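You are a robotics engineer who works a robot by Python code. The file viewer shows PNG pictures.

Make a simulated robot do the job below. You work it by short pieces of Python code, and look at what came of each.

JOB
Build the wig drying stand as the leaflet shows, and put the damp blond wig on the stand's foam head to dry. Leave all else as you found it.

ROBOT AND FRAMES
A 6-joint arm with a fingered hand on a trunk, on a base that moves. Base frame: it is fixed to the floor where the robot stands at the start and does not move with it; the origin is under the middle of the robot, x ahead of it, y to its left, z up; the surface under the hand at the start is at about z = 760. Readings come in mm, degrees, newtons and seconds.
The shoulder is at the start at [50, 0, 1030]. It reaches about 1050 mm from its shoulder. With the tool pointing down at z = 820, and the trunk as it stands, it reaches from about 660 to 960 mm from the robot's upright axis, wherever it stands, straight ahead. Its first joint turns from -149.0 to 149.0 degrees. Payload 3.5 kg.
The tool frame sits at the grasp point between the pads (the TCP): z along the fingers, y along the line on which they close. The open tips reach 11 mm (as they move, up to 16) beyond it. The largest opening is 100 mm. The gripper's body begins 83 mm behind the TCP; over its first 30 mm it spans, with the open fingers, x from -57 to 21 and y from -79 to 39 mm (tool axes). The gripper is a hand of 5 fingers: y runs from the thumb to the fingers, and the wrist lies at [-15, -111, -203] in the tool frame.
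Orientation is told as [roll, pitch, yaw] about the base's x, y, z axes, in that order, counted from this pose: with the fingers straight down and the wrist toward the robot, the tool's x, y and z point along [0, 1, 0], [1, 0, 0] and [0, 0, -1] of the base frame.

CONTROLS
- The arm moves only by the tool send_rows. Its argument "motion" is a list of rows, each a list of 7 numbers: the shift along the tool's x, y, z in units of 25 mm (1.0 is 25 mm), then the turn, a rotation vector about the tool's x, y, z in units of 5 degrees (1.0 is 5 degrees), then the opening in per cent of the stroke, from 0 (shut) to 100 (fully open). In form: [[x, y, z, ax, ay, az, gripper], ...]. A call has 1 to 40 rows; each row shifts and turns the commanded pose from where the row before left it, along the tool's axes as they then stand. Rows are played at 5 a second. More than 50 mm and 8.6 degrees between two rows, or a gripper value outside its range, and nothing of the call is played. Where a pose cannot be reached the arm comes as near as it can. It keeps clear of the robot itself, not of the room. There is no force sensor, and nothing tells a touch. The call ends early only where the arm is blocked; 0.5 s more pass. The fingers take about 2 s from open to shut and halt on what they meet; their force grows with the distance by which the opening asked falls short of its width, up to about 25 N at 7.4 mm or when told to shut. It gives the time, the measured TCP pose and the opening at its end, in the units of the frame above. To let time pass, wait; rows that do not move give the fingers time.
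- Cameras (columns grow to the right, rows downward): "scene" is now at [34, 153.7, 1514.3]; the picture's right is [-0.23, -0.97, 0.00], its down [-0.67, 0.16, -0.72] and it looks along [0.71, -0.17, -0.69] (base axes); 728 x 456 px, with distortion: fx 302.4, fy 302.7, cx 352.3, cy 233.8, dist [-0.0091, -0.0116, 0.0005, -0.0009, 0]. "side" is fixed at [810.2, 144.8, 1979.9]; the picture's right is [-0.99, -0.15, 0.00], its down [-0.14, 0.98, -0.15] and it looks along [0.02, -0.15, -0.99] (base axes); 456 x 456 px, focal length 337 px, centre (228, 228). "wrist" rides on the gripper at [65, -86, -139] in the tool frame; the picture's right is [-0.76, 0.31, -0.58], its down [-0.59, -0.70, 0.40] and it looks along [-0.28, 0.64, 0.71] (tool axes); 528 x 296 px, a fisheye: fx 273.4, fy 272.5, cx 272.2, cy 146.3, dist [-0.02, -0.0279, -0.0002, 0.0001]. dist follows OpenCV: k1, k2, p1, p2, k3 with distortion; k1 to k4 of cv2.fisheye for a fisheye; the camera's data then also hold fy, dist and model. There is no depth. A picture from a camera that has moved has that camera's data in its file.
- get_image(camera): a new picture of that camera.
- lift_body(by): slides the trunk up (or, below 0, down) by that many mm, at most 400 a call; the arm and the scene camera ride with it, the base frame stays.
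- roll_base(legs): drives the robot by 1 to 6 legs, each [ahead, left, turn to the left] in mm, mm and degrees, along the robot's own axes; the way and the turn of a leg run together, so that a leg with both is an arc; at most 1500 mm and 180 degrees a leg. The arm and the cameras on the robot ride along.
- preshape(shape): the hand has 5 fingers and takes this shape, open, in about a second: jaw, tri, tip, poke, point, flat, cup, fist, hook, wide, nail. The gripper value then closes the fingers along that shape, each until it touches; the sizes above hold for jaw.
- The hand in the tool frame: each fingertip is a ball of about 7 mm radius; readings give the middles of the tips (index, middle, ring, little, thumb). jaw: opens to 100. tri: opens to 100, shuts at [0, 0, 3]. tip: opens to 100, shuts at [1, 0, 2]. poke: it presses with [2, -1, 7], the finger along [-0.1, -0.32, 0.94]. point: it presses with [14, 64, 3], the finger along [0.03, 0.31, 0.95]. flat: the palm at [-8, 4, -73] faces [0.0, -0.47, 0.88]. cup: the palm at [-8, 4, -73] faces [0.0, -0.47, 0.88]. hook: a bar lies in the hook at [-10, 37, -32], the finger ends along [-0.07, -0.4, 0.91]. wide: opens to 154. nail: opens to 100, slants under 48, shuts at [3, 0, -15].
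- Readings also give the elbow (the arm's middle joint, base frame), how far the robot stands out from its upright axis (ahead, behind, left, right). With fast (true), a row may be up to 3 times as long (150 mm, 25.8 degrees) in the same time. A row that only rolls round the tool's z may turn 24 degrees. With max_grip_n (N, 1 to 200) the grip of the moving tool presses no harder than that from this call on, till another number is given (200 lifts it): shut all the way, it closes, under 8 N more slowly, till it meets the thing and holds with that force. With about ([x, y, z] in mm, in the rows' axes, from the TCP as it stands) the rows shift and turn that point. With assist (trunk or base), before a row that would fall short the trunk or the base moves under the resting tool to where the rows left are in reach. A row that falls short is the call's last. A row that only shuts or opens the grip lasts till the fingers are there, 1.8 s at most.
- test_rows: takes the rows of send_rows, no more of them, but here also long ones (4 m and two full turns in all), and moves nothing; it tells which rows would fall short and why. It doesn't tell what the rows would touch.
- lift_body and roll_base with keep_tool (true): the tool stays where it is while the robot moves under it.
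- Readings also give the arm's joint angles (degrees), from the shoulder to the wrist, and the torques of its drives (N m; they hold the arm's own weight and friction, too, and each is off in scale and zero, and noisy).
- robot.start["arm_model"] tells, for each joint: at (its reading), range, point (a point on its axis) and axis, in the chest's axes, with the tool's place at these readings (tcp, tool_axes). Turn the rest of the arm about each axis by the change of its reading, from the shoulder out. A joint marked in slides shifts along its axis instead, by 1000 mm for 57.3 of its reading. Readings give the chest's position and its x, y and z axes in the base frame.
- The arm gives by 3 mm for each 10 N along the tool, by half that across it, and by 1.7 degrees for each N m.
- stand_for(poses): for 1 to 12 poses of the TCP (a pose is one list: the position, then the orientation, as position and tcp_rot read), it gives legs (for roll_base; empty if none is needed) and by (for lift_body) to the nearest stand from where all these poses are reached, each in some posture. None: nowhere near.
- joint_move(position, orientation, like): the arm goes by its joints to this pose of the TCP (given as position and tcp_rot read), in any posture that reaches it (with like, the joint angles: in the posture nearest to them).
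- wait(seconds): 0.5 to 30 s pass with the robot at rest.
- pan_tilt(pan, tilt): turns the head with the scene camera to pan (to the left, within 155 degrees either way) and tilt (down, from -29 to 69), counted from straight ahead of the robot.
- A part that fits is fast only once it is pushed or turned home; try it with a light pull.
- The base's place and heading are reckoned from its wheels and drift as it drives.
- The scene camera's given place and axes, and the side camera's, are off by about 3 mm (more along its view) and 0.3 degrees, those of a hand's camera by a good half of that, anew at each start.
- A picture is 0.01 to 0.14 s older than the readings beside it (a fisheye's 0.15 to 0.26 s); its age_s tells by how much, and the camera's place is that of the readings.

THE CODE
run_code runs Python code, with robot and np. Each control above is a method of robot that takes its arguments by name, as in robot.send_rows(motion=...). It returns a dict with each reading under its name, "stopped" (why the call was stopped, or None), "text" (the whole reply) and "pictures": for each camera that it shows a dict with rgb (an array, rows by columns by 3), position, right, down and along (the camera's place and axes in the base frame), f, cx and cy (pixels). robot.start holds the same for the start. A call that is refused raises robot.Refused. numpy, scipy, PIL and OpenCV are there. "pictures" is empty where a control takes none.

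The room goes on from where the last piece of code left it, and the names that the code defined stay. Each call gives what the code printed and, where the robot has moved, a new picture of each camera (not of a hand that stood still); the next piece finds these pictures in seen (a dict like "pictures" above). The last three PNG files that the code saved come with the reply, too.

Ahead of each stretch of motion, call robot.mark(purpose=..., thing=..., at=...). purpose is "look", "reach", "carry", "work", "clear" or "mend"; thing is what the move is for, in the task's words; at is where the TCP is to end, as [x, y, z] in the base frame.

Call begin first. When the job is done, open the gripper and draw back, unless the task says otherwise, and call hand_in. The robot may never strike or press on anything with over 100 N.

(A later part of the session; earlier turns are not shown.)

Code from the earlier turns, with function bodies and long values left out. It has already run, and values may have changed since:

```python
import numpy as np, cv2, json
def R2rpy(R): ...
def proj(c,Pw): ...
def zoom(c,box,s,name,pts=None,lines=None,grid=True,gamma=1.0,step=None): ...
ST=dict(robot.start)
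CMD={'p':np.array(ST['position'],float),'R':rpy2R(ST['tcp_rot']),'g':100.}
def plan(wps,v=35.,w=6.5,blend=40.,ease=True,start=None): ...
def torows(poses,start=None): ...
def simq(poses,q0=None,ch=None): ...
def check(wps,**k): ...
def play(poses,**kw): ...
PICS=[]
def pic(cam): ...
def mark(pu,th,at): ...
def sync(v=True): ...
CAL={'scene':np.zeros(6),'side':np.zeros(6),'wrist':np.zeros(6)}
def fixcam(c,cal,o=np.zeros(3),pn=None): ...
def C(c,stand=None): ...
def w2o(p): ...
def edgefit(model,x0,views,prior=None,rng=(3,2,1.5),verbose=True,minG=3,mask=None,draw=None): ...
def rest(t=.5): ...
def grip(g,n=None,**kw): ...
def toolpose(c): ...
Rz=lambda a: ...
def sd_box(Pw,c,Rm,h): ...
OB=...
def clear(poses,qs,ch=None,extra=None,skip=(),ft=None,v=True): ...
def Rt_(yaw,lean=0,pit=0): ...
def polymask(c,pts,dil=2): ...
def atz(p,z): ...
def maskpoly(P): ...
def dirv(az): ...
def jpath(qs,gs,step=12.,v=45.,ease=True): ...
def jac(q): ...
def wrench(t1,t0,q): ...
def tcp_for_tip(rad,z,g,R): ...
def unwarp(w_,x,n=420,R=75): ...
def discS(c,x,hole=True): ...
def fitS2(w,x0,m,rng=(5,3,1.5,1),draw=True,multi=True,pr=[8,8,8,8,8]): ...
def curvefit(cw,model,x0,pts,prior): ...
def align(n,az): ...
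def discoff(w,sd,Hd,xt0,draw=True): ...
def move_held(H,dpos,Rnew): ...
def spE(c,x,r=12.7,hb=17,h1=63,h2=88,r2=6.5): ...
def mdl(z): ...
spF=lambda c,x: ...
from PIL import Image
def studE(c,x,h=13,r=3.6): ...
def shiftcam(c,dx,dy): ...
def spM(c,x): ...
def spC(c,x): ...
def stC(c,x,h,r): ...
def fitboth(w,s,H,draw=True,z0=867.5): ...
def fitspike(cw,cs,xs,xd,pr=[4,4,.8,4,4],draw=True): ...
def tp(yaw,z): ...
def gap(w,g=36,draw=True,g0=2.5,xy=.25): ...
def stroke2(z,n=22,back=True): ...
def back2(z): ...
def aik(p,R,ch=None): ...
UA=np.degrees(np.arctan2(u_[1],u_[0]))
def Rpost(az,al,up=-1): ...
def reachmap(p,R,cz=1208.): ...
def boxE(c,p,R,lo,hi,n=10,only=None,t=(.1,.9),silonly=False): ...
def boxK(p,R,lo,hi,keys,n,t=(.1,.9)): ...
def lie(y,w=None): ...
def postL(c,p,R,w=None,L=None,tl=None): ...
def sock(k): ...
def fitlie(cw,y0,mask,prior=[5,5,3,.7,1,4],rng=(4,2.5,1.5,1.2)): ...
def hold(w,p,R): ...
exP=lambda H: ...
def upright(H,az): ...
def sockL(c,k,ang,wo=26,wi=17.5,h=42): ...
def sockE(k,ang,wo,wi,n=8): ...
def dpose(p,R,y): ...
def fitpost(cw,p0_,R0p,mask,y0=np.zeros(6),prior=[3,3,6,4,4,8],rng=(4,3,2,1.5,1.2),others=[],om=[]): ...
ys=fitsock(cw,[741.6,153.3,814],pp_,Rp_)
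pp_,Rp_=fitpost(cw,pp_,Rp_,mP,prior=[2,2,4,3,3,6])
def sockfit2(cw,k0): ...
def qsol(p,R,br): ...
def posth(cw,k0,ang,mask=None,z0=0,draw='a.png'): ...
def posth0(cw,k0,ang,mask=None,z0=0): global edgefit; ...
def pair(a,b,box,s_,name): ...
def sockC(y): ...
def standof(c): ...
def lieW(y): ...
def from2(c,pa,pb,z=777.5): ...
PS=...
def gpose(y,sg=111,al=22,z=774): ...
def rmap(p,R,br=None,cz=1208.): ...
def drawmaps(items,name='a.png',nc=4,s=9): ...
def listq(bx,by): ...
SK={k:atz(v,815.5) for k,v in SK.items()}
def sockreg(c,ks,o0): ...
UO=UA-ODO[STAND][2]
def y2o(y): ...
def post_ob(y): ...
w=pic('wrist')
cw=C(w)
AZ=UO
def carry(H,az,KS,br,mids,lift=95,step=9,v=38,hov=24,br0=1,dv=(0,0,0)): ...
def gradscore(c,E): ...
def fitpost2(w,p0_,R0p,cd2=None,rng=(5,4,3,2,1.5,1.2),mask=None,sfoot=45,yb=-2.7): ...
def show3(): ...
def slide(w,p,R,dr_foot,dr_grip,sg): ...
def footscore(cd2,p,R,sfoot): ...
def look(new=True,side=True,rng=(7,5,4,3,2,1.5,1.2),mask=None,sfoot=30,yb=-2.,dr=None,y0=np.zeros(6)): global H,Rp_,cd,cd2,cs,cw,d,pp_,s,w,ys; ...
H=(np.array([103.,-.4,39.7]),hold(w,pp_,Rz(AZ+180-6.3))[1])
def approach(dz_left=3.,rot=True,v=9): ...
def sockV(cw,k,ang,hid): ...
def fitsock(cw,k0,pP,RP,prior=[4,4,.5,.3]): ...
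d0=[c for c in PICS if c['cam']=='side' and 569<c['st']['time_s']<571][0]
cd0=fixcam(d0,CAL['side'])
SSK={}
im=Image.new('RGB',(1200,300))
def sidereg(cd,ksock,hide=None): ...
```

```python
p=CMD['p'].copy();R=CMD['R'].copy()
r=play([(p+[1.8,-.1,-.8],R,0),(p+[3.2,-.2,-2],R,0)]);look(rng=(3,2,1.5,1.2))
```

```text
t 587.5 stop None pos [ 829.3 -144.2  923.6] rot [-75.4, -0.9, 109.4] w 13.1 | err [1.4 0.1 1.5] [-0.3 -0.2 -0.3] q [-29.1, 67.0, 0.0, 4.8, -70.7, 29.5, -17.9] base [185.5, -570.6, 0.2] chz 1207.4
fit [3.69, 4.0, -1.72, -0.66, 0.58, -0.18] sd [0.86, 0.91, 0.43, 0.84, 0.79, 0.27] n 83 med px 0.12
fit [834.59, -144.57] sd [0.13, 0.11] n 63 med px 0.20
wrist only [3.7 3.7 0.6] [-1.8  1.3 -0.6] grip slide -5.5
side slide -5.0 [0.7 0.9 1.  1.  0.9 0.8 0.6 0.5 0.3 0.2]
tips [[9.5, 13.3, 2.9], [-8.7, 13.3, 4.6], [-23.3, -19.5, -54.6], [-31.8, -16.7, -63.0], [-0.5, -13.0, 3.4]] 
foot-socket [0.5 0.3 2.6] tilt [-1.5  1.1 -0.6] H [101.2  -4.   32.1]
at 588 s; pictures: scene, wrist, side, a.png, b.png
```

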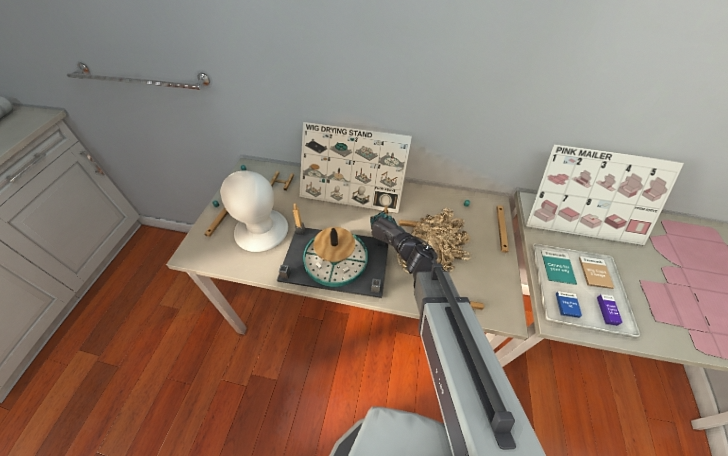

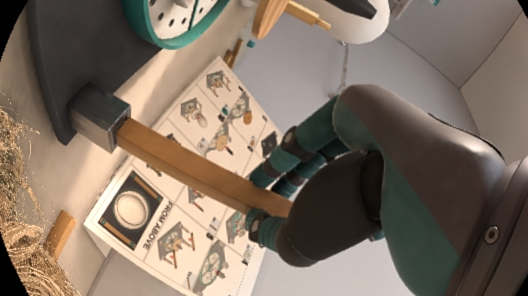

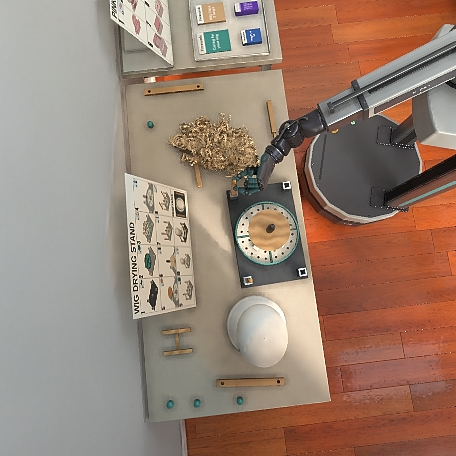

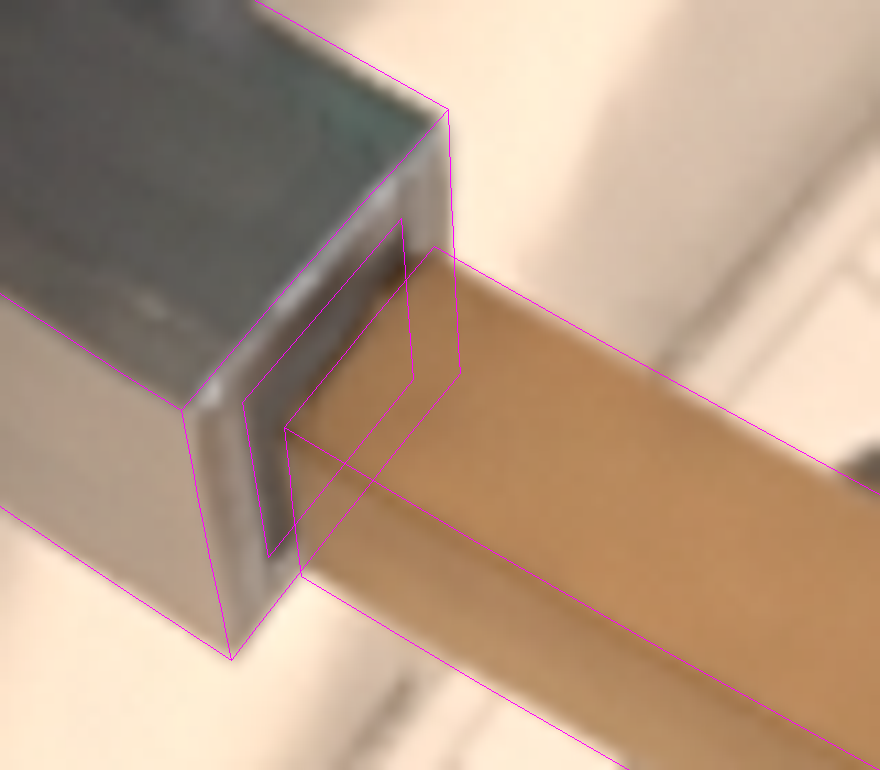

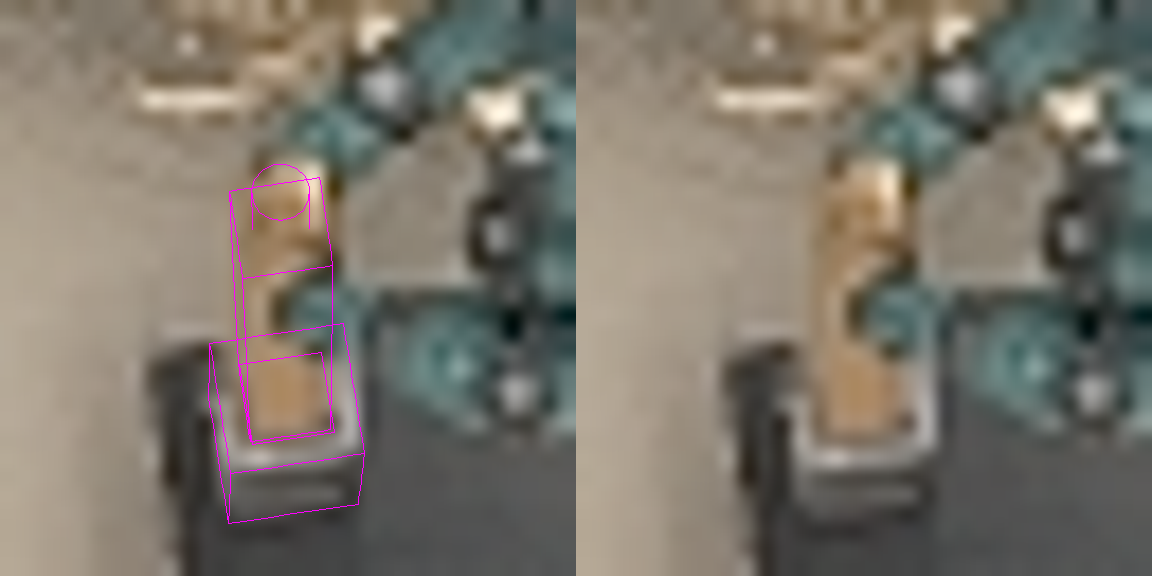

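```python
p=CMD['p'].copy();R=CMD['R'].copy();t0=ST['joint torques']
r=play([(p+[-.4,-.3,-1.5],R,0),(p+[-.6,-.4,-4],R,0),(p+[-.6,-.4,-7],R,0)]);print(ST['fingertips'])
def peek(box=(70,90,310,240)):
    global w,cw
    w=pic('wrist');cw=C(w);pt,Rt=toolpose(w);zoom(cw,box,4.6,'a.png',lines=postL(cw,pt+Rt@H[0],Rt@H[1]),grid=False,gamma=.7)
peek()
```

```text
t 588.5 stop None pos [ 826.7 -145.7  916. ] rot [-75.4, -0.9, 109.4] w 13.2 | err [-0.6 -1.   0.9] [-0.3 -0.2 -0.3] q [-29.0, 66.1, 0.0, 4.9, -69.3, 29.8, -19.5] base [185.5, -570.6, 0.2] chz 1209.0
[[9.5, 13.3, 2.9], [-8.3, 13.0, 2.1], [-23.3, -19.5, -54.6], [-31.8, -16.7, -63.0], [0.5, -14.2, 2.4]]
at 589 s; pictures: scene, wrist, side, a.png
```

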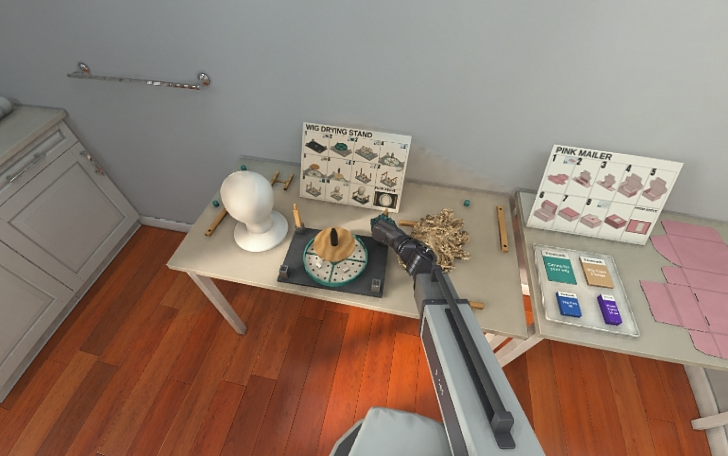

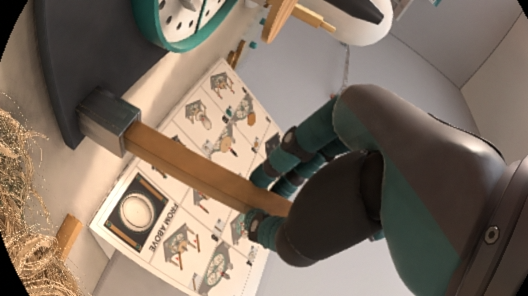

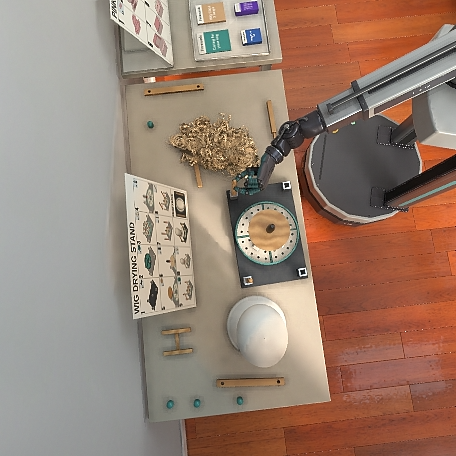

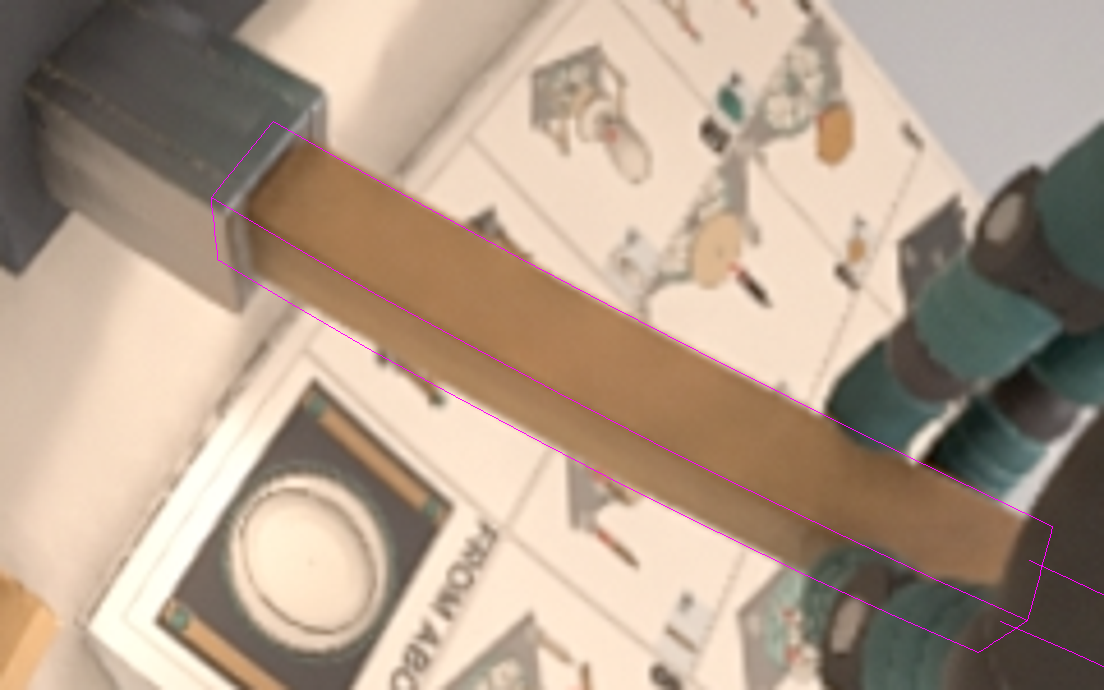

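```python
p=CMD['p'].copy();R=CMD['R'].copy()
ps=[(p+np.array([-1,-1.5,0])*min(1,dz/10)+[0,0,-dz],R,0) for dz in (3,8,14,20,25,29,32,34)]
qs,e=simq(ps);b=clear(ps,qs)
r=play(ps);print(ST['fingertips'],wrench(ST['joint torques'],t0,ST['joint angles']));peek()
OB['postFR']=lambda X:sd_box(X,atz(SK['FR'],852),Rz(UA),np.array([8,8,78.]))
```

```text
clear {}
t 590.6 stop None pos [ 827.4 -145.2  881.5] rot [-75.3, -1.1, 109.5] w 11.3 | err [1.1 1.  0.4] [-0.1 -0.  -0.2] q [-28.9, 63.0, 0.0, 5.7, -64.4, 31.1, -25.2] base [185.5, -570.6, 0.2] chz 1209.0
[[9.5, 13.3, 2.9], [-9.1, 13.0, 2.9], [-23.3, -19.5, -54.6], [-31.8, -16.7, -63.0], [-0.4, -12.4, 2.6]] [ 0.1  3.2  1.4  0.1 -0.1 -0.2]
at 591 s; pictures: scene, wrist, side, a.png
```

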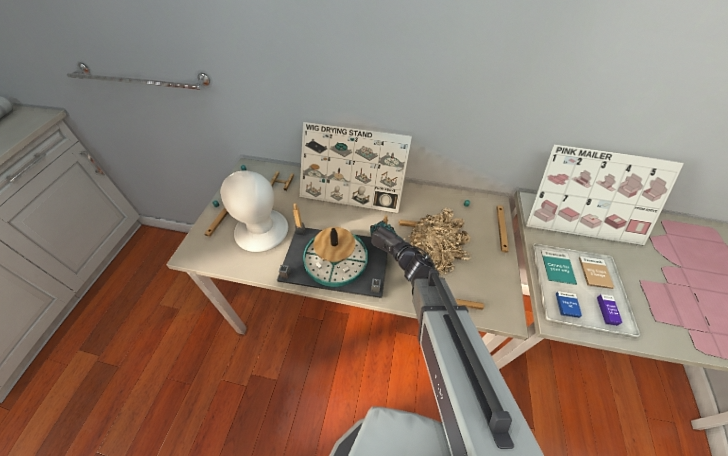

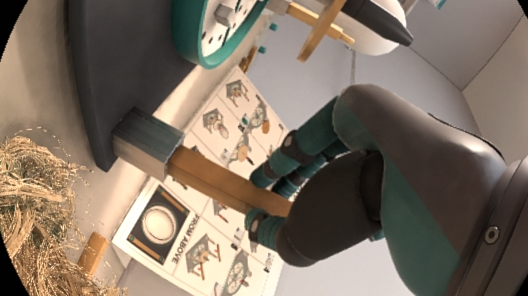

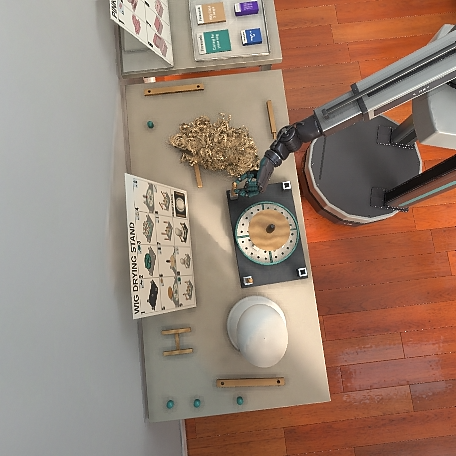

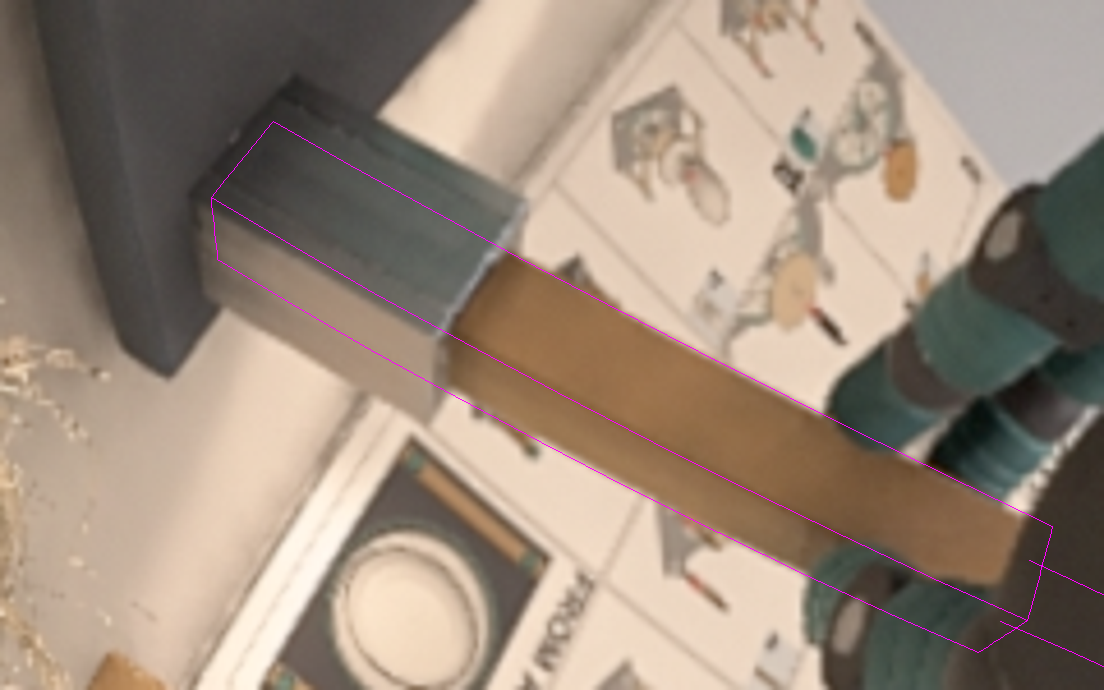

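```python
KF=np.array([833.5,-143.8,815.])
Rp2=Rt_(UO,0,20);PALM=np.array([0,8,-78.])
def palmpose(K,ztop,R=Rp2): return atz(K,ztop)-R@PALM
p0=CMD['p'].copy();R0_=CMD['R'].copy()
pe=palmpose(KF,926+100);print(pe,aik(pe,Rp2))
q0=qsol(p0,R0_,0);qm=qsol(p0+[-6,-2,70],R0_,0);qe=qsol(pe,Rp2,1);qe2=qsol(palmpose(KF,926+14),Rp2,1)
ps,qs=jpath([q0,qm,qe],[38,42,80],step=9,v=36)
ps=[(p0,R0_,38)]+ps+plan([(palmpose(KF,926+12),Rp2,80)],start=(pe,Rp2,80),v=28)
qs=np.vstack([q0,qs,simq(ps[len(qs)+1:],qe)[0]])
b=clear(ps[:-5],qs[:-5]);b=clear(ps[-5:],qs[-5:])
for (p,R,g),q in zip(ps,qs):print(p.round(0),R2rpy(R).round(0),round(g),q.round(0))
print(robot.test_rows(motion=torows(ps))['text'][:60])
```

```text
[ 851.6 -137.6  950. ] [(array([ -38.2,   79.7,    0. ,    6.6,  144.5,   29. , -137. ]), np.float64(19.54354099543025)), (array([-38.2,  79.7,   0. ,   6.6, -35.5, -29. ,  43. ]), np.float64(41.67420696564041))]
clear {'postFR': (7, 14, 11)}
clear {'sockets': (19, 4, 11), 'postFR': (-6, 4, 4)}
[ 826. -146.  881.] [-75.  -1. 110.] 38 [-29.  63.   0.   6. -64.  31. -26.]
[ 823. -145.  900.] [-76.  -1. 110.] 39 [-29.  64.   0.   5. -67.  31. -23.]
[ 819. -147.  932.] [-76.  -0. 111.] 41 [-29.  67.   0.   4. -72.  30. -18.]
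[ 822. -147.  955.] [-75.  -2. 109.] 43 [-29.  70.   0.   4. -74.  28. -12.]
[ 830. -147.  969.] [-72.  -6. 106.] 46 [-30.  71.   0.   4. -74.  26.  -7.]
[ 838. -148.  982.] [-70. -10. 103.] 49 [-30.  73.   0.   4. -74.  23.  -2.]
[ 846. -148.  993.] [-67. -13.  98.] 53 [-30.  74.   0.   4. -73.  20.   4.]
[ 854. -150. 1002.] [-63. -17.  93.] 56 [-31.  75.   0.   4. -72.  16.   9.]
[ 861. -151. 1009.] [-59. -21.  87.] 59 [-32.  76.   0.   4. -70.  12.  14.]
[ 868. -153. 1013.] [-53. -25.  80.] 63 [-32.  77.   0.   4. -68.   7.  19.]
[ 873. -154. 1014.] [-46. -29.  71.] 66 [-33.  78.   0.   4. -64.   1.  24.]
[ 877. -155. 1009.] [-37. -31.  60.] 69 [-34.  79.   0.   5. -60.  -5.  29.]
[ 876. -154.  998.] [-26. -31.  47.] 73 [-35.  79.   0.   5. -54. -12.  33.]
[ 871. -150.  981.] [-14. -29.  34.] 76 [-37.  80.   0.   6. -47. -19.  38.]
[ 860. -143.  962.] [ -5. -24.  24.] 79 [-38.  80.   0.   6. -40. -25.  41.]
[ 852. -137.  950.] [ -0. -20.  19.] 80 [-38.  80.   0.   7. -36. -29.  43.]
[ 852. -138.  939.] [  0. -20.  19.] 80 [-38.  79.   0.   7. -37. -28.  44.]
[ 852. -138.  919.] [  0. -20.  19.] 80 [-38.  77.   0.   7. -39. -27.  47.]
[ 852. -138.  893.] [  0. -20.  19.] 80 [-38.  74.   0.   7. -42. -25.  50.]
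[ 852. -138.  873.] [  0. -20.  19.] 80 [-38.  73.   0.   8. -45. -24.  53.]
[ 852. -138.  862.] [  0. -20.  19.] 80 [-38.  72.   0.   8. -47. -23.  55.]
every row is in reach
fingertips at the last pose, as now be
at 591 s; pictures: scene, wrist, side
```

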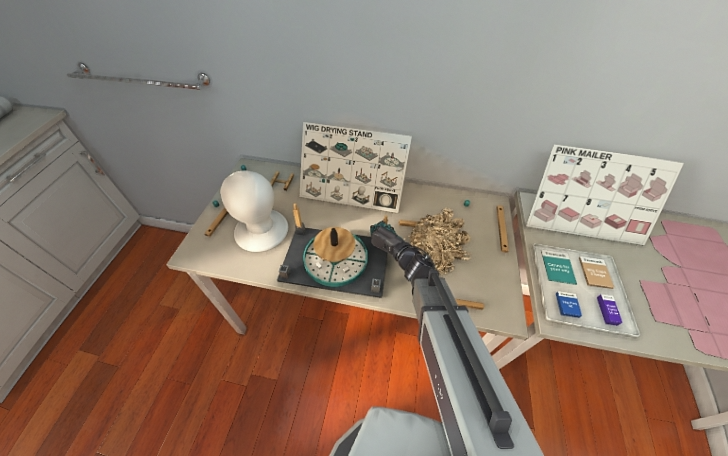

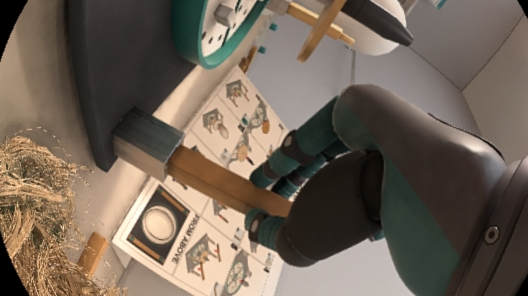

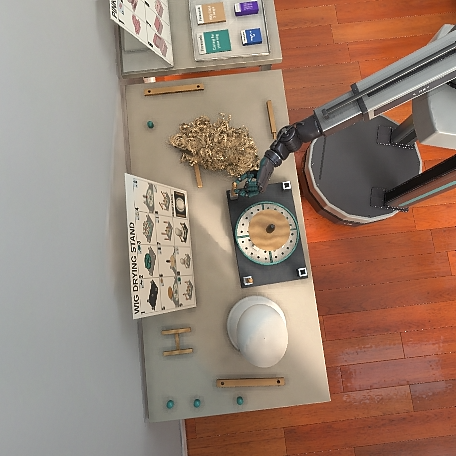

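```python
pe=palmpose(KF,926+112);qe=qsol(pe,Rp2,1)
ps,qs=jpath([q0,qm,qe],[38,42,80],step=9,v=36)
mark('clear','post',p0+[0,0,70]);r=play([(p0,R0_,38)])
mark('reach','post',palmpose(KF,926))
ps=ps+plan([(palmpose(KF,926+10),Rp2,80)],start=(pe,Rp2,80),v=28)
r=play(ps,fast=True);print(ST['fingertips'])
w=pic('wrist');cw=C(w);wB=w;sB=pic('scene')
zoom(cw,(160,120,340,290),5.5,'a.png',lines=postL(cw,atz(KF,777.5),Rz(UO))+sockL(cw,KF,UO,26.7,16.4),grid=True,gamma=.7)
```

```text
t 592.2 stop None pos [ 828.2 -147.7  881.1] rot [-75.3, -1.1, 109.5] w 38.3 | err [ 1.9 -1.5 -0. ] [-0.1 -0.  -0.2] q [-28.9, 62.9, 0.0, 5.7, -64.5, 31.2, -25.2] base [185.5, -570.6, 0.2] chz 1209.0
t 596.8 stop None pos [ 852.2 -137.5  858.7] rot [-0.2, -20.2, 18.8] w 79.2 | err [ 0.6  0.1 -1.3] [-0.1 -0.2 -0.1] q [-37.9, 71.4, 0.0, 7.8, -47.2, -22.6, 55.8] base [185.5, -570.6, 0.2] chz 1209.0
[[8.7, 47.3, 2.9], [-9.0, 46.8, 4.5], [-23.6, -15.4, -41.3], [-33.3, -16.6, -49.0], [-0.3, -48.4, 3.0]]
at 597 s; pictures: scene, wrist, side, a.png
```

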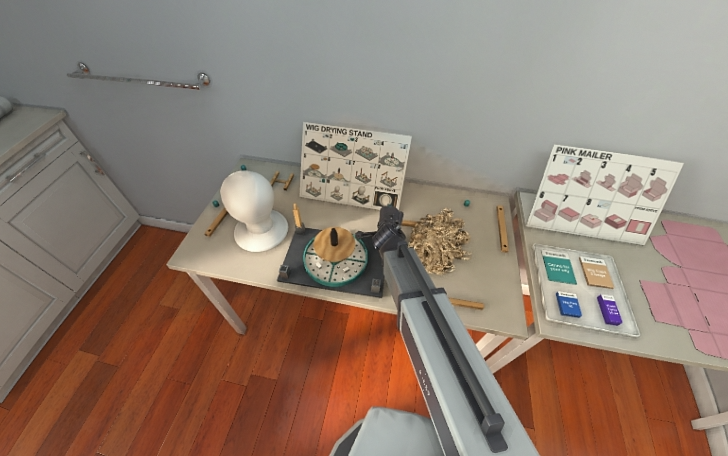

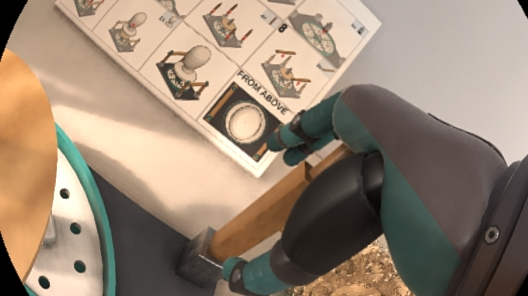

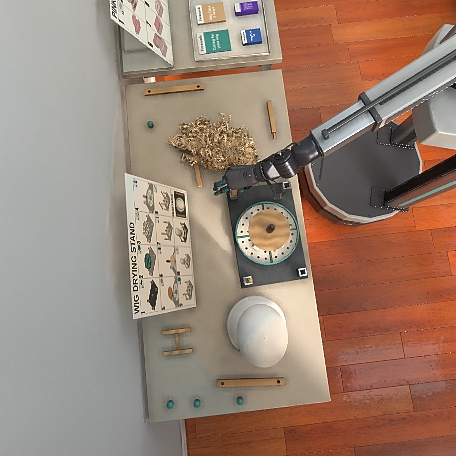

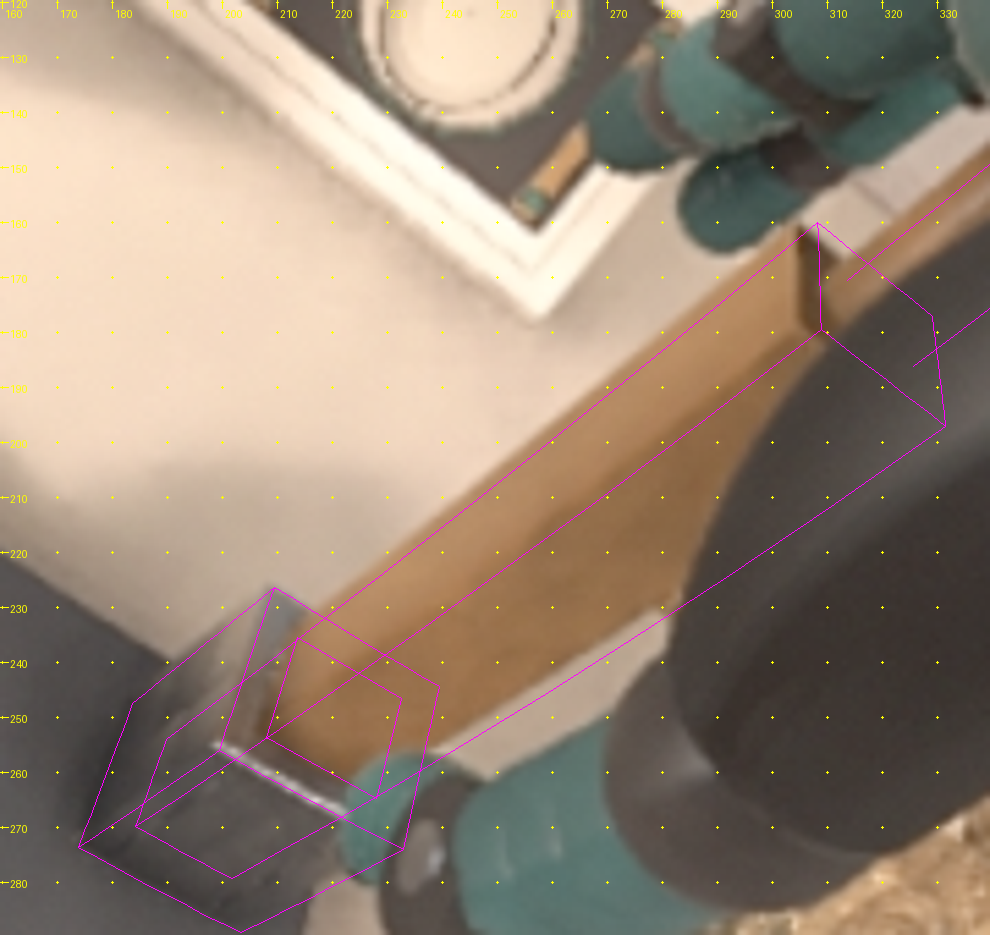

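```python
t0=ST['joint torques'];pc=CMD['p'].copy();R=CMD['R'].copy();z=pc[2];WS=[]
mark('work','post',atz(pc,830))
for i in range(7):
    r=play([(atz(pc,z-3),R,80),(atz(pc,z-6),R,80)] if i<3 else [(atz(pc,z-4),R,80)]);z-=6 if i<3 else 4
    f=wrench(ST['joint torques'],t0,ST['joint angles']);print(f[:3]);WS.append(pic('wrist'))
    if f[2]>41 or r['stopped']:break
im=Image.new('RGB',(1200,840))
for i,c in enumerate(WS[-6:]):im.paste(zoom(c,(190,135,330,282),2.85,None,grid=True,gamma=.7),(400*(i%3),420*(i//3)))
im.save('a.png')
```

```text
t 597.5 stop None pos [ 850.1 -139.5  855.9] rot [-0.2, -20.1, 18.8] w 79.2 | err [-1.5 -1.9  1.9] [-0.1 -0.2 -0.1] q [-37.9, 71.0, 0.0, 7.8, -47.5, -22.3, 56.1] base [185.5, -570.6, 0.2] chz 1209.2
[0.  0.1 4.9]
t 598.4 stop None pos [ 851.8 -138.3  852.9] rot [-0.2, -19.4, 18.7] w 79.2 | err [ 0.2 -0.7  4.9] [-0.4  0.5 -0.2] q [-37.9, 70.9, 0.0, 8.0, -46.3, -22.6, 55.0] base [185.5, -570.6, 0.2] chz 1209.1
[7.1 1.9 9.3]
t 599.3 stop None pos [ 852.3 -135.6  846.7] rot [-0.2, -18.8, 18.9] w 79.2 | err [0.7 2.  4.7] [-0.6  1.1 -0. ] q [-37.9, 70.7, 0.0, 8.2, -45.1, -22.8, 53.9] base [185.5, -570.6, 0.2] chz 1209.1
[ 7.3  2.7 13. ]
t 600.0 stop None pos [ 850.2 -136.1  843.9] rot [0.0, -18.4, 19.0] w 79.2 | err [-1.4  1.5  5.9] [-0.5  1.5  0.1] q [-37.9, 70.7, 0.0, 8.3, -43.8, -22.9, 52.7] base [185.5, -570.6, 0.2] chz 1209.5
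[ 8.4  4.2 22.2]
t 600.3 stop None pos [ 850.  -135.6  843.5] rot [0.1, -18.3, 19.0] w 79.2 | err [-1.6  2.   9.5] [-0.5  1.6  0.2] q [-37.8, 70.7, 0.0, 8.3, -43.6, -22.8, 52.5] base [185.5, -570.6, 0.2] chz 1209.7
[ 8.7  3.2 30.4]
t 600.8 stop None pos [ 850.2 -135.1  844.9] rot [0.0, -18.2, 19.3] w 79.2 | err [-1.4  2.5 14.9] [-0.6  1.7  0.4] q [-37.8, 70.6, 0.0, 8.4, -42.9, -22.8, 51.8] base [185.5, -570.6, 0.2] chz 1207.9
[ 8.4  2.8 37.3]
t 601.2 stop None pos [ 850.4 -135.   844.7] rot [0.1, -18.3, 19.1] w 79.2 | err [-1.2  2.6 18.7] [-0.5  1.6  0.3] q [-37.9, 70.6, 0.0, 8.4, -43.6, -22.9, 52.6] base [185.5, -570.6, 0.2] chz 1207.8
[10.1  3.3 44.2]
at 601 s; pictures: scene, wrist, side, a.png
```

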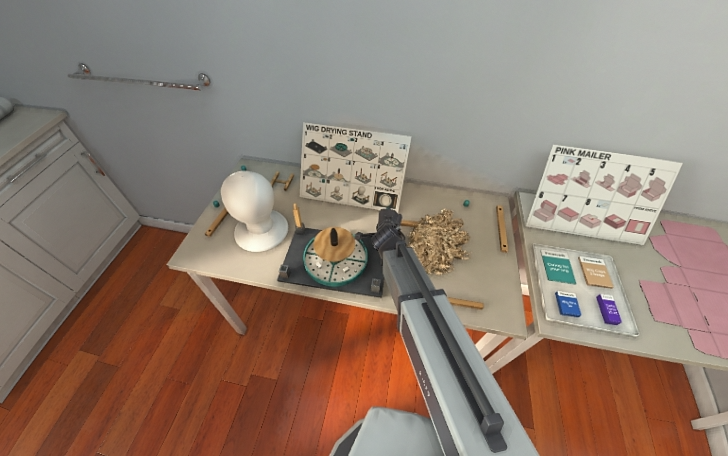

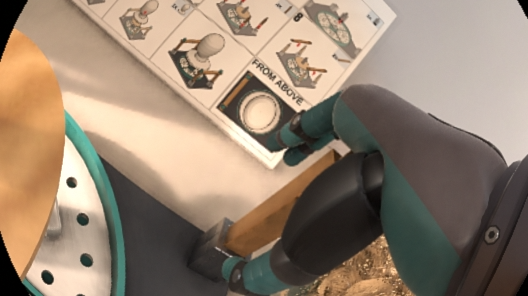

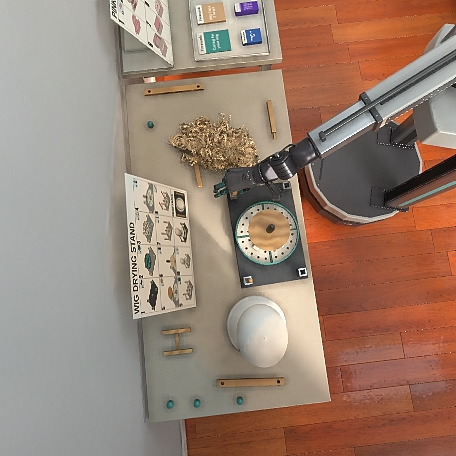

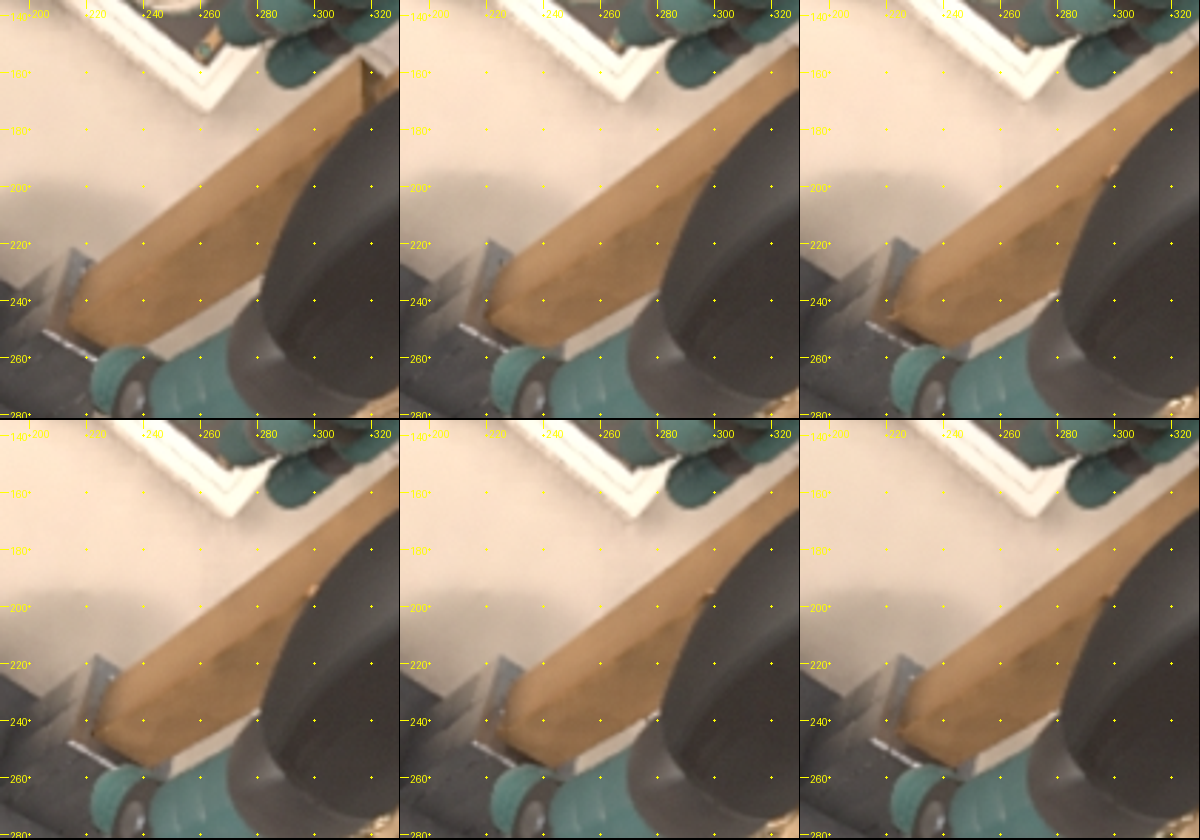

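```python
r=play([(atz(pc,z_),R,80) for z_ in (836,846,855,860)]);rest()
w=pic('wrist');s=pic('scene');pair(wB,w,(190,135,330,282),4.2,'a.png')
m=maskpoly([(262,120),(340,100),(340,140),(304,158),(290,168),(262,152)])|maskpoly([(218,254),(240,252),(262,252),(278,236),(284,205),(310,180),(340,158),(400,160),(400,296),(218,296)])
posth(C(wB),KF,UO,m,draw='b.png');posth(C(w),KF,UO,m,draw='c.png')
```

```text
t 603.0 stop None pos [ 852.3 -138.1  859.1] rot [-0.1, -20.0, 18.8] w 79.2 | err [ 0.7 -0.5 -0.9] [-0.1 -0.  -0.1] q [-37.9, 71.4, 0.0, 7.8, -46.6, -22.6, 55.1] base [185.5, -570.6, 0.2] chz 1208.0
t 603.5 stop None pos [ 852.3 -138.   859.1] rot [-0.1, -20.0, 18.8] w 79.2 | err [ 0.7 -0.4 -0.9] [-0.1 -0.  -0.1] q [-37.9, 71.4, 0.0, 7.8, -46.6, -22.6, 55.1] base [185.5, -570.6, 0.2] chz 1208.0
fit [833.47, -142.41, 816.61, 87.47, -0.09, 0.07] sd [0.49, 0.11, 0.67, 0.6, 0.08, 0.33] n 81 med px 0.09
fit [832.76, -142.15, 817.58, 87.56, -0.03, 0.31] sd [0.51, 0.11, 0.71, 0.71, 0.09, 0.41] n 76 med px 0.12
at 604 s; pictures: scene, wrist, side, a.png, b.png, c.png
```

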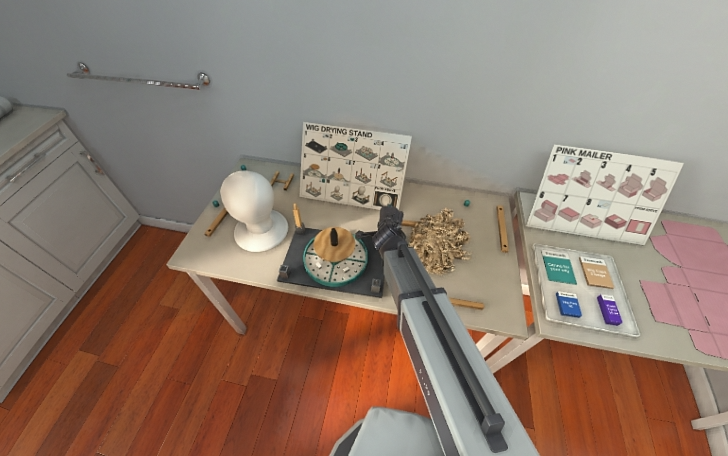

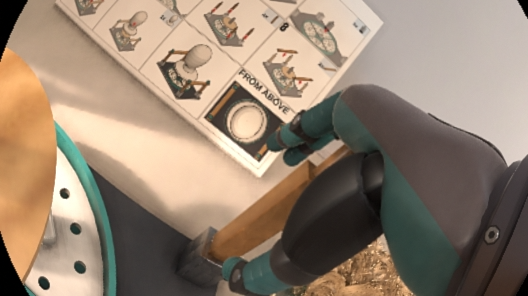

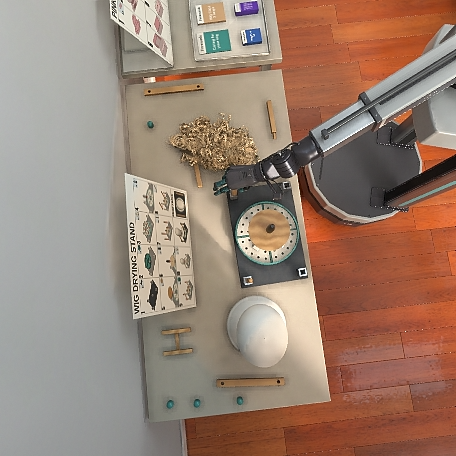

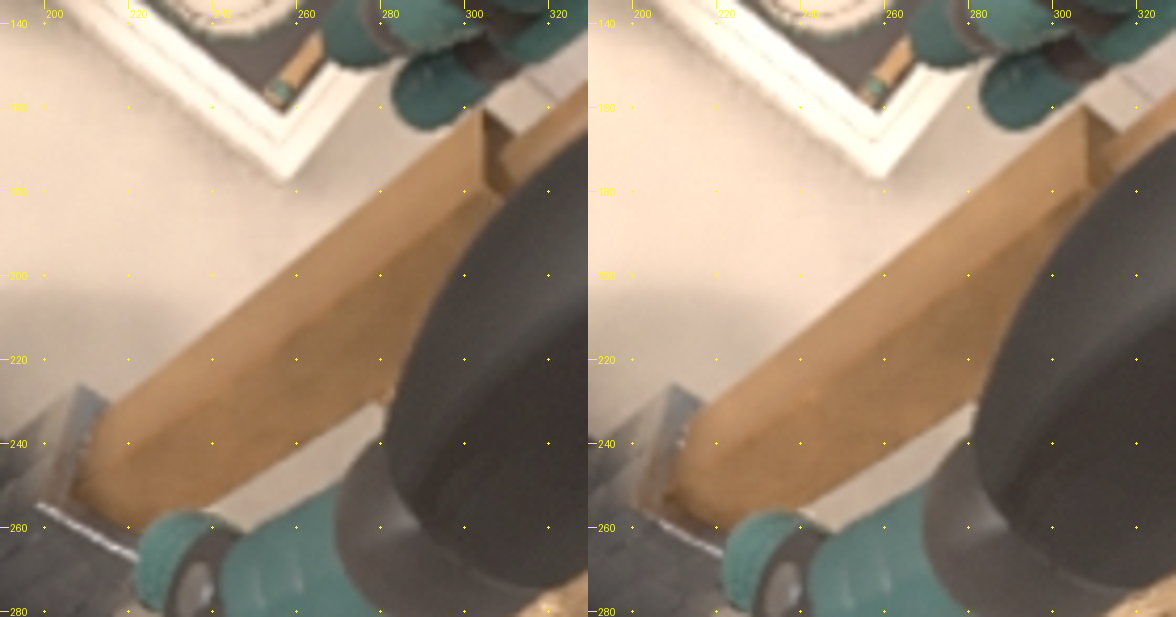

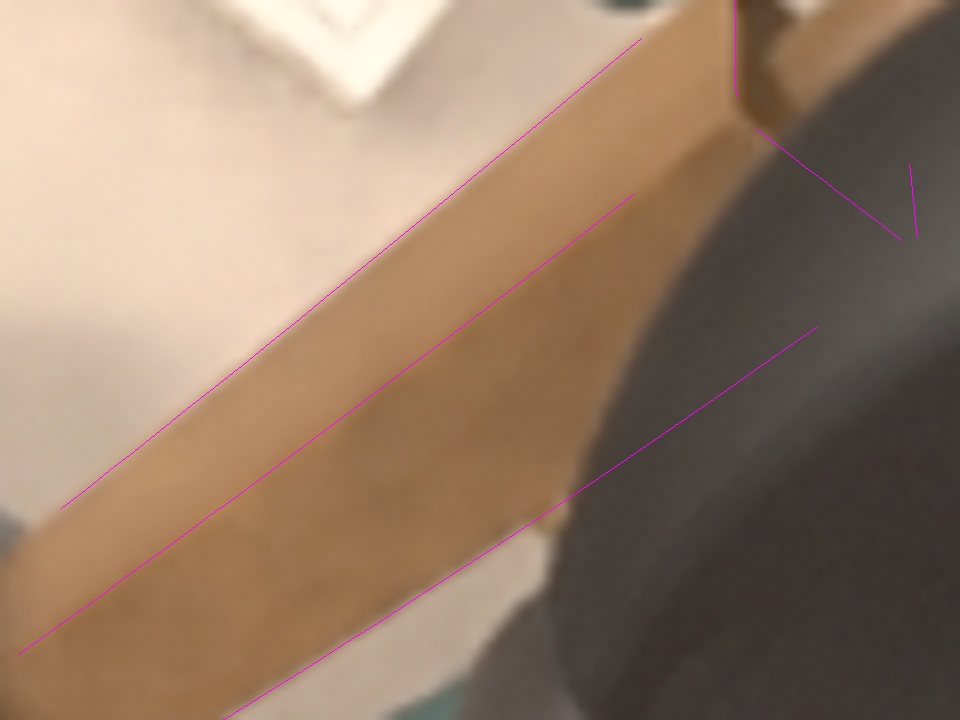

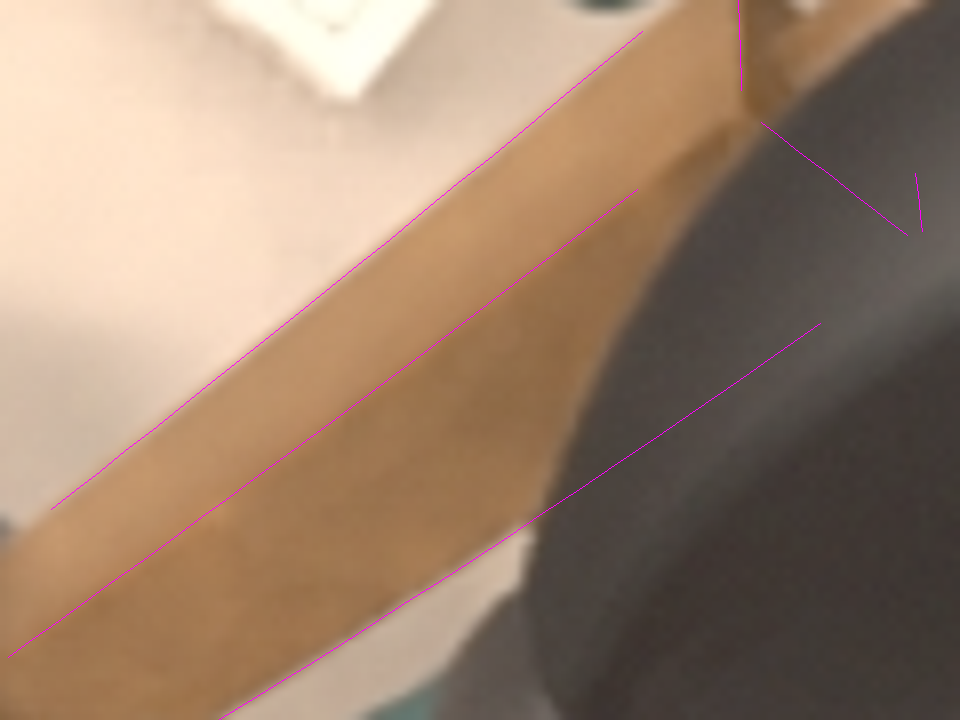

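```python
Rv=Rt_(UO);pv=atz(KF,892)+[-.5,1.,0]
ps=plan([(palmpose(KF,926+32)+dirv(UO)*-6,Rt_(UO,0,12),62),(pv,Rv,36)],v=14,w=4);qs,e=simq(ps);b=clear(ps,qs)
mark('work','post',pv+[0,0,7])
r=play(ps);grip(0,9)
wA=pic('wrist');t0=ST['joint torques']
r=play([(pv+[0,0,dz],Rv,0) for dz in (2,4.5,7,8)])
print(ST['fingertips'],wrench(ST['joint torques'],t0,ST['joint angles']))
w=pic('wrist');pair(wA,w,(180,140,330,260),4,'a.png')
```

```text
clear {'sockets': (23, 0, 11), 'postFR': (-4, 0, 4)}
t 605.4 stop None pos [ 833.7 -141.8  891.3] rot [-0.1, 0.1, 18.6] w 40.3 | err [ 0.7  1.  -0.7] [-0.1  0.1 -0.3] q [-36.6, 79.7, 0.0, 9.0, -15.4, -45.3, 25.7] base [185.5, -570.6, 0.2] chz 1208.0
t 607.1 stop None pos [ 834.  -141.8  891.3] rot [-0.2, 0.0, 18.6] w 11.7 | err [ 1.   1.  -0.7] [-0.2 -0.1 -0.3] q [-36.6, 79.7, 0.0, 9.0, -15.4, -45.2, 25.7] base [185.5, -570.6, 0.2] chz 1208.0
tips [[8.1, 13.3, 3.8], [-8.7, 12.8, 4.3], [-23.3, -16.7, -43.2], [-33.0, -16.0, -50.7], [0.0, -14.8, 2.9]]
t 608.9 stop None pos [ 831.9 -142.8  899. ] rot [0.0, 0.1, 18.8] w 11.3 | err [-1.1  0.  -1. ] [-0.   0.1 -0.1] q [-36.7, 80.4, 0.0, 8.8, -15.3, -45.8, 25.5] base [185.5, -570.6, 0.2] chz 1208.0
[[8.3, 12.0, 3.7], [-8.7, 12.8, 4.3], [-23.2, -18.0, -54.9], [-32.2, -17.2, -62.9], [0.0, -14.8, 2.9]] [ 0.8  0.4 -1.2  0.2 -0.1  0.1]
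at 609 s; pictures: scene, wrist, side, a.png
```

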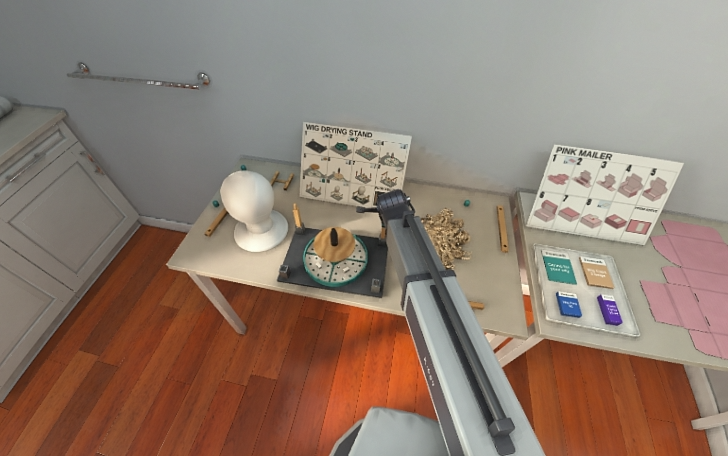

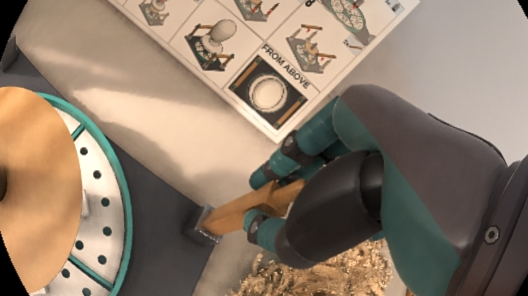

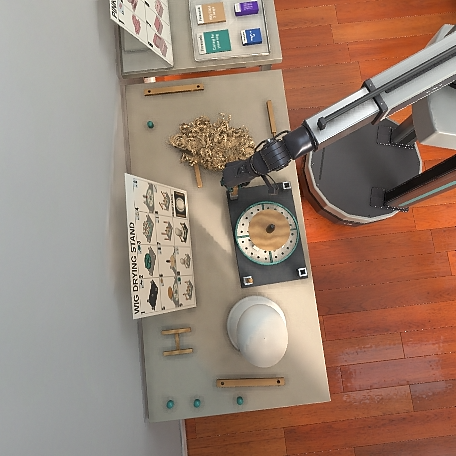

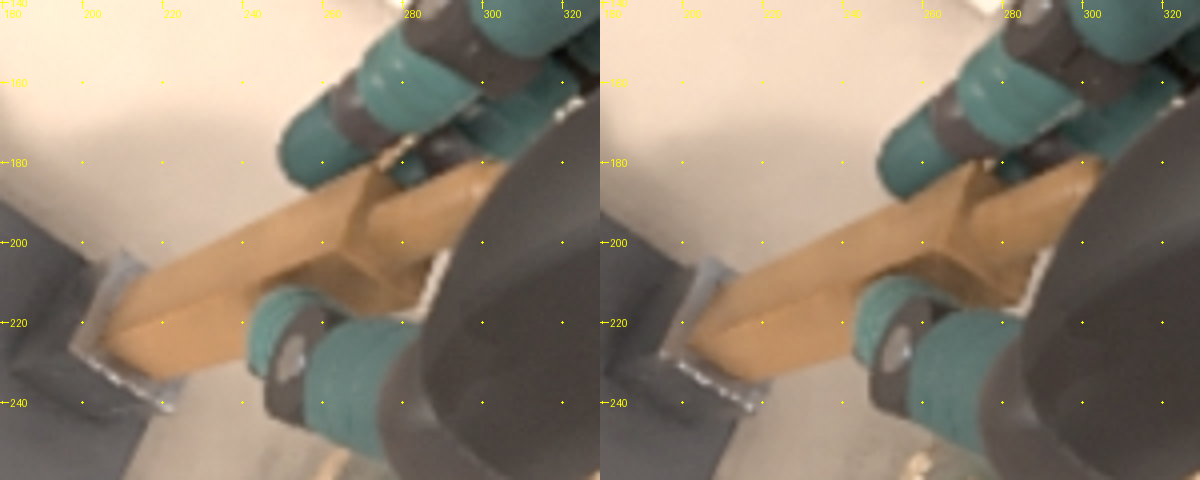

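```python
r=play([(pv+[0,0,dz],Rv,0) for dz in (5,1.5,-1,-2)])
mark('clear','post',atz(pv,955));r=play([(pv+[0,0,-2],Rv,34)])
yC=y2o(PS['C']);pg,Rg=gpose(yC,64,16,773.5)
W=[(atz(pv,958),Rv,34),(atz(pg,900)+[-25,15,0],Rg,32),(atz(pg,820),Rg,30)]
ps,qs=check(W,v=36,w=6,blend=45);b=clear(ps,qs)
mark('reach','post',pg);r=play(ps)
rest();sync();w=pic('wrist');cw=C(w)
zoom(cw,(100,120,370,296),4,'a.png',lines=postL(cw,*lie(yC)),grid=True)
```

```text
t 610.0 stop None pos [ 832.5 -141.5  891.6] rot [-0.1, 0.0, 18.8] w 11.4 | err [-0.5  1.3  1.6] [-0.1 -0.  -0.1] q [-36.7, 79.7, 0.0, 8.9, -15.5, -45.1, 25.8] base [185.5, -570.6, 0.2] chz 1208.0
t 611.7 stop None pos [ 832.5 -142.   890.8] rot [-0.1, 0.0, 18.8] w 34.6 | err [-0.5  0.8  0.8] [-0.1 -0.  -0.1] q [-36.7, 79.6, 0.0, 8.9, -15.5, -45.2, 25.9] base [185.5, -570.6, 0.2] chz 1208.0
10 rows; max ik err 0.0 qmin [-36.8  74.7   0.    8.6 -15.1 -49.3 -10.8] qmax [-19.9  84.8   0.   15.4  23.1 -39.5  25.3] max step [3.6 2.5 0.  1.3 8.2 2.4 7.2] end [-19.9  74.7   0.   15.4  23.1 -39.5 -10.8]
clear {'wig': (10, 9, 11), 'postC': (35, 9, 11), 'postFR': (9, 1, 11)}
t 614.3 stop None pos [ 986.1 -215.7  821.4] rot [15.6, 0.2, 23.2] w 32.0 | err [ 0.3 -3.5  1.4] [-0.4  0.   0.1] q [-19.7, 74.8, 0.0, 15.3, 22.9, -39.8, -10.9] base [185.5, -570.6, 0.2] chz 1208.0
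t 614.8 stop None pos [ 986.  -214.7  821.4] rot [16.0, 0.2, 23.2] w 32.0 | err [ 0.2 -2.5  1.4] [-0.1  0.2  0.1] q [-19.6, 74.9, 0.0, 15.4, 23.3, -40.0, -11.1] base [185.5, -570.6, 0.2] chz 1208.0
cmd [ 985.1 -211.7  819.6] [16.   0.  23.1] shift [-0.7  0.5 -0.4] meas-cmd [ 0.9 -3.   1.8] [-0.   0.2  0.1]
at 615 s; pictures: scene, wrist, side, a.png
```

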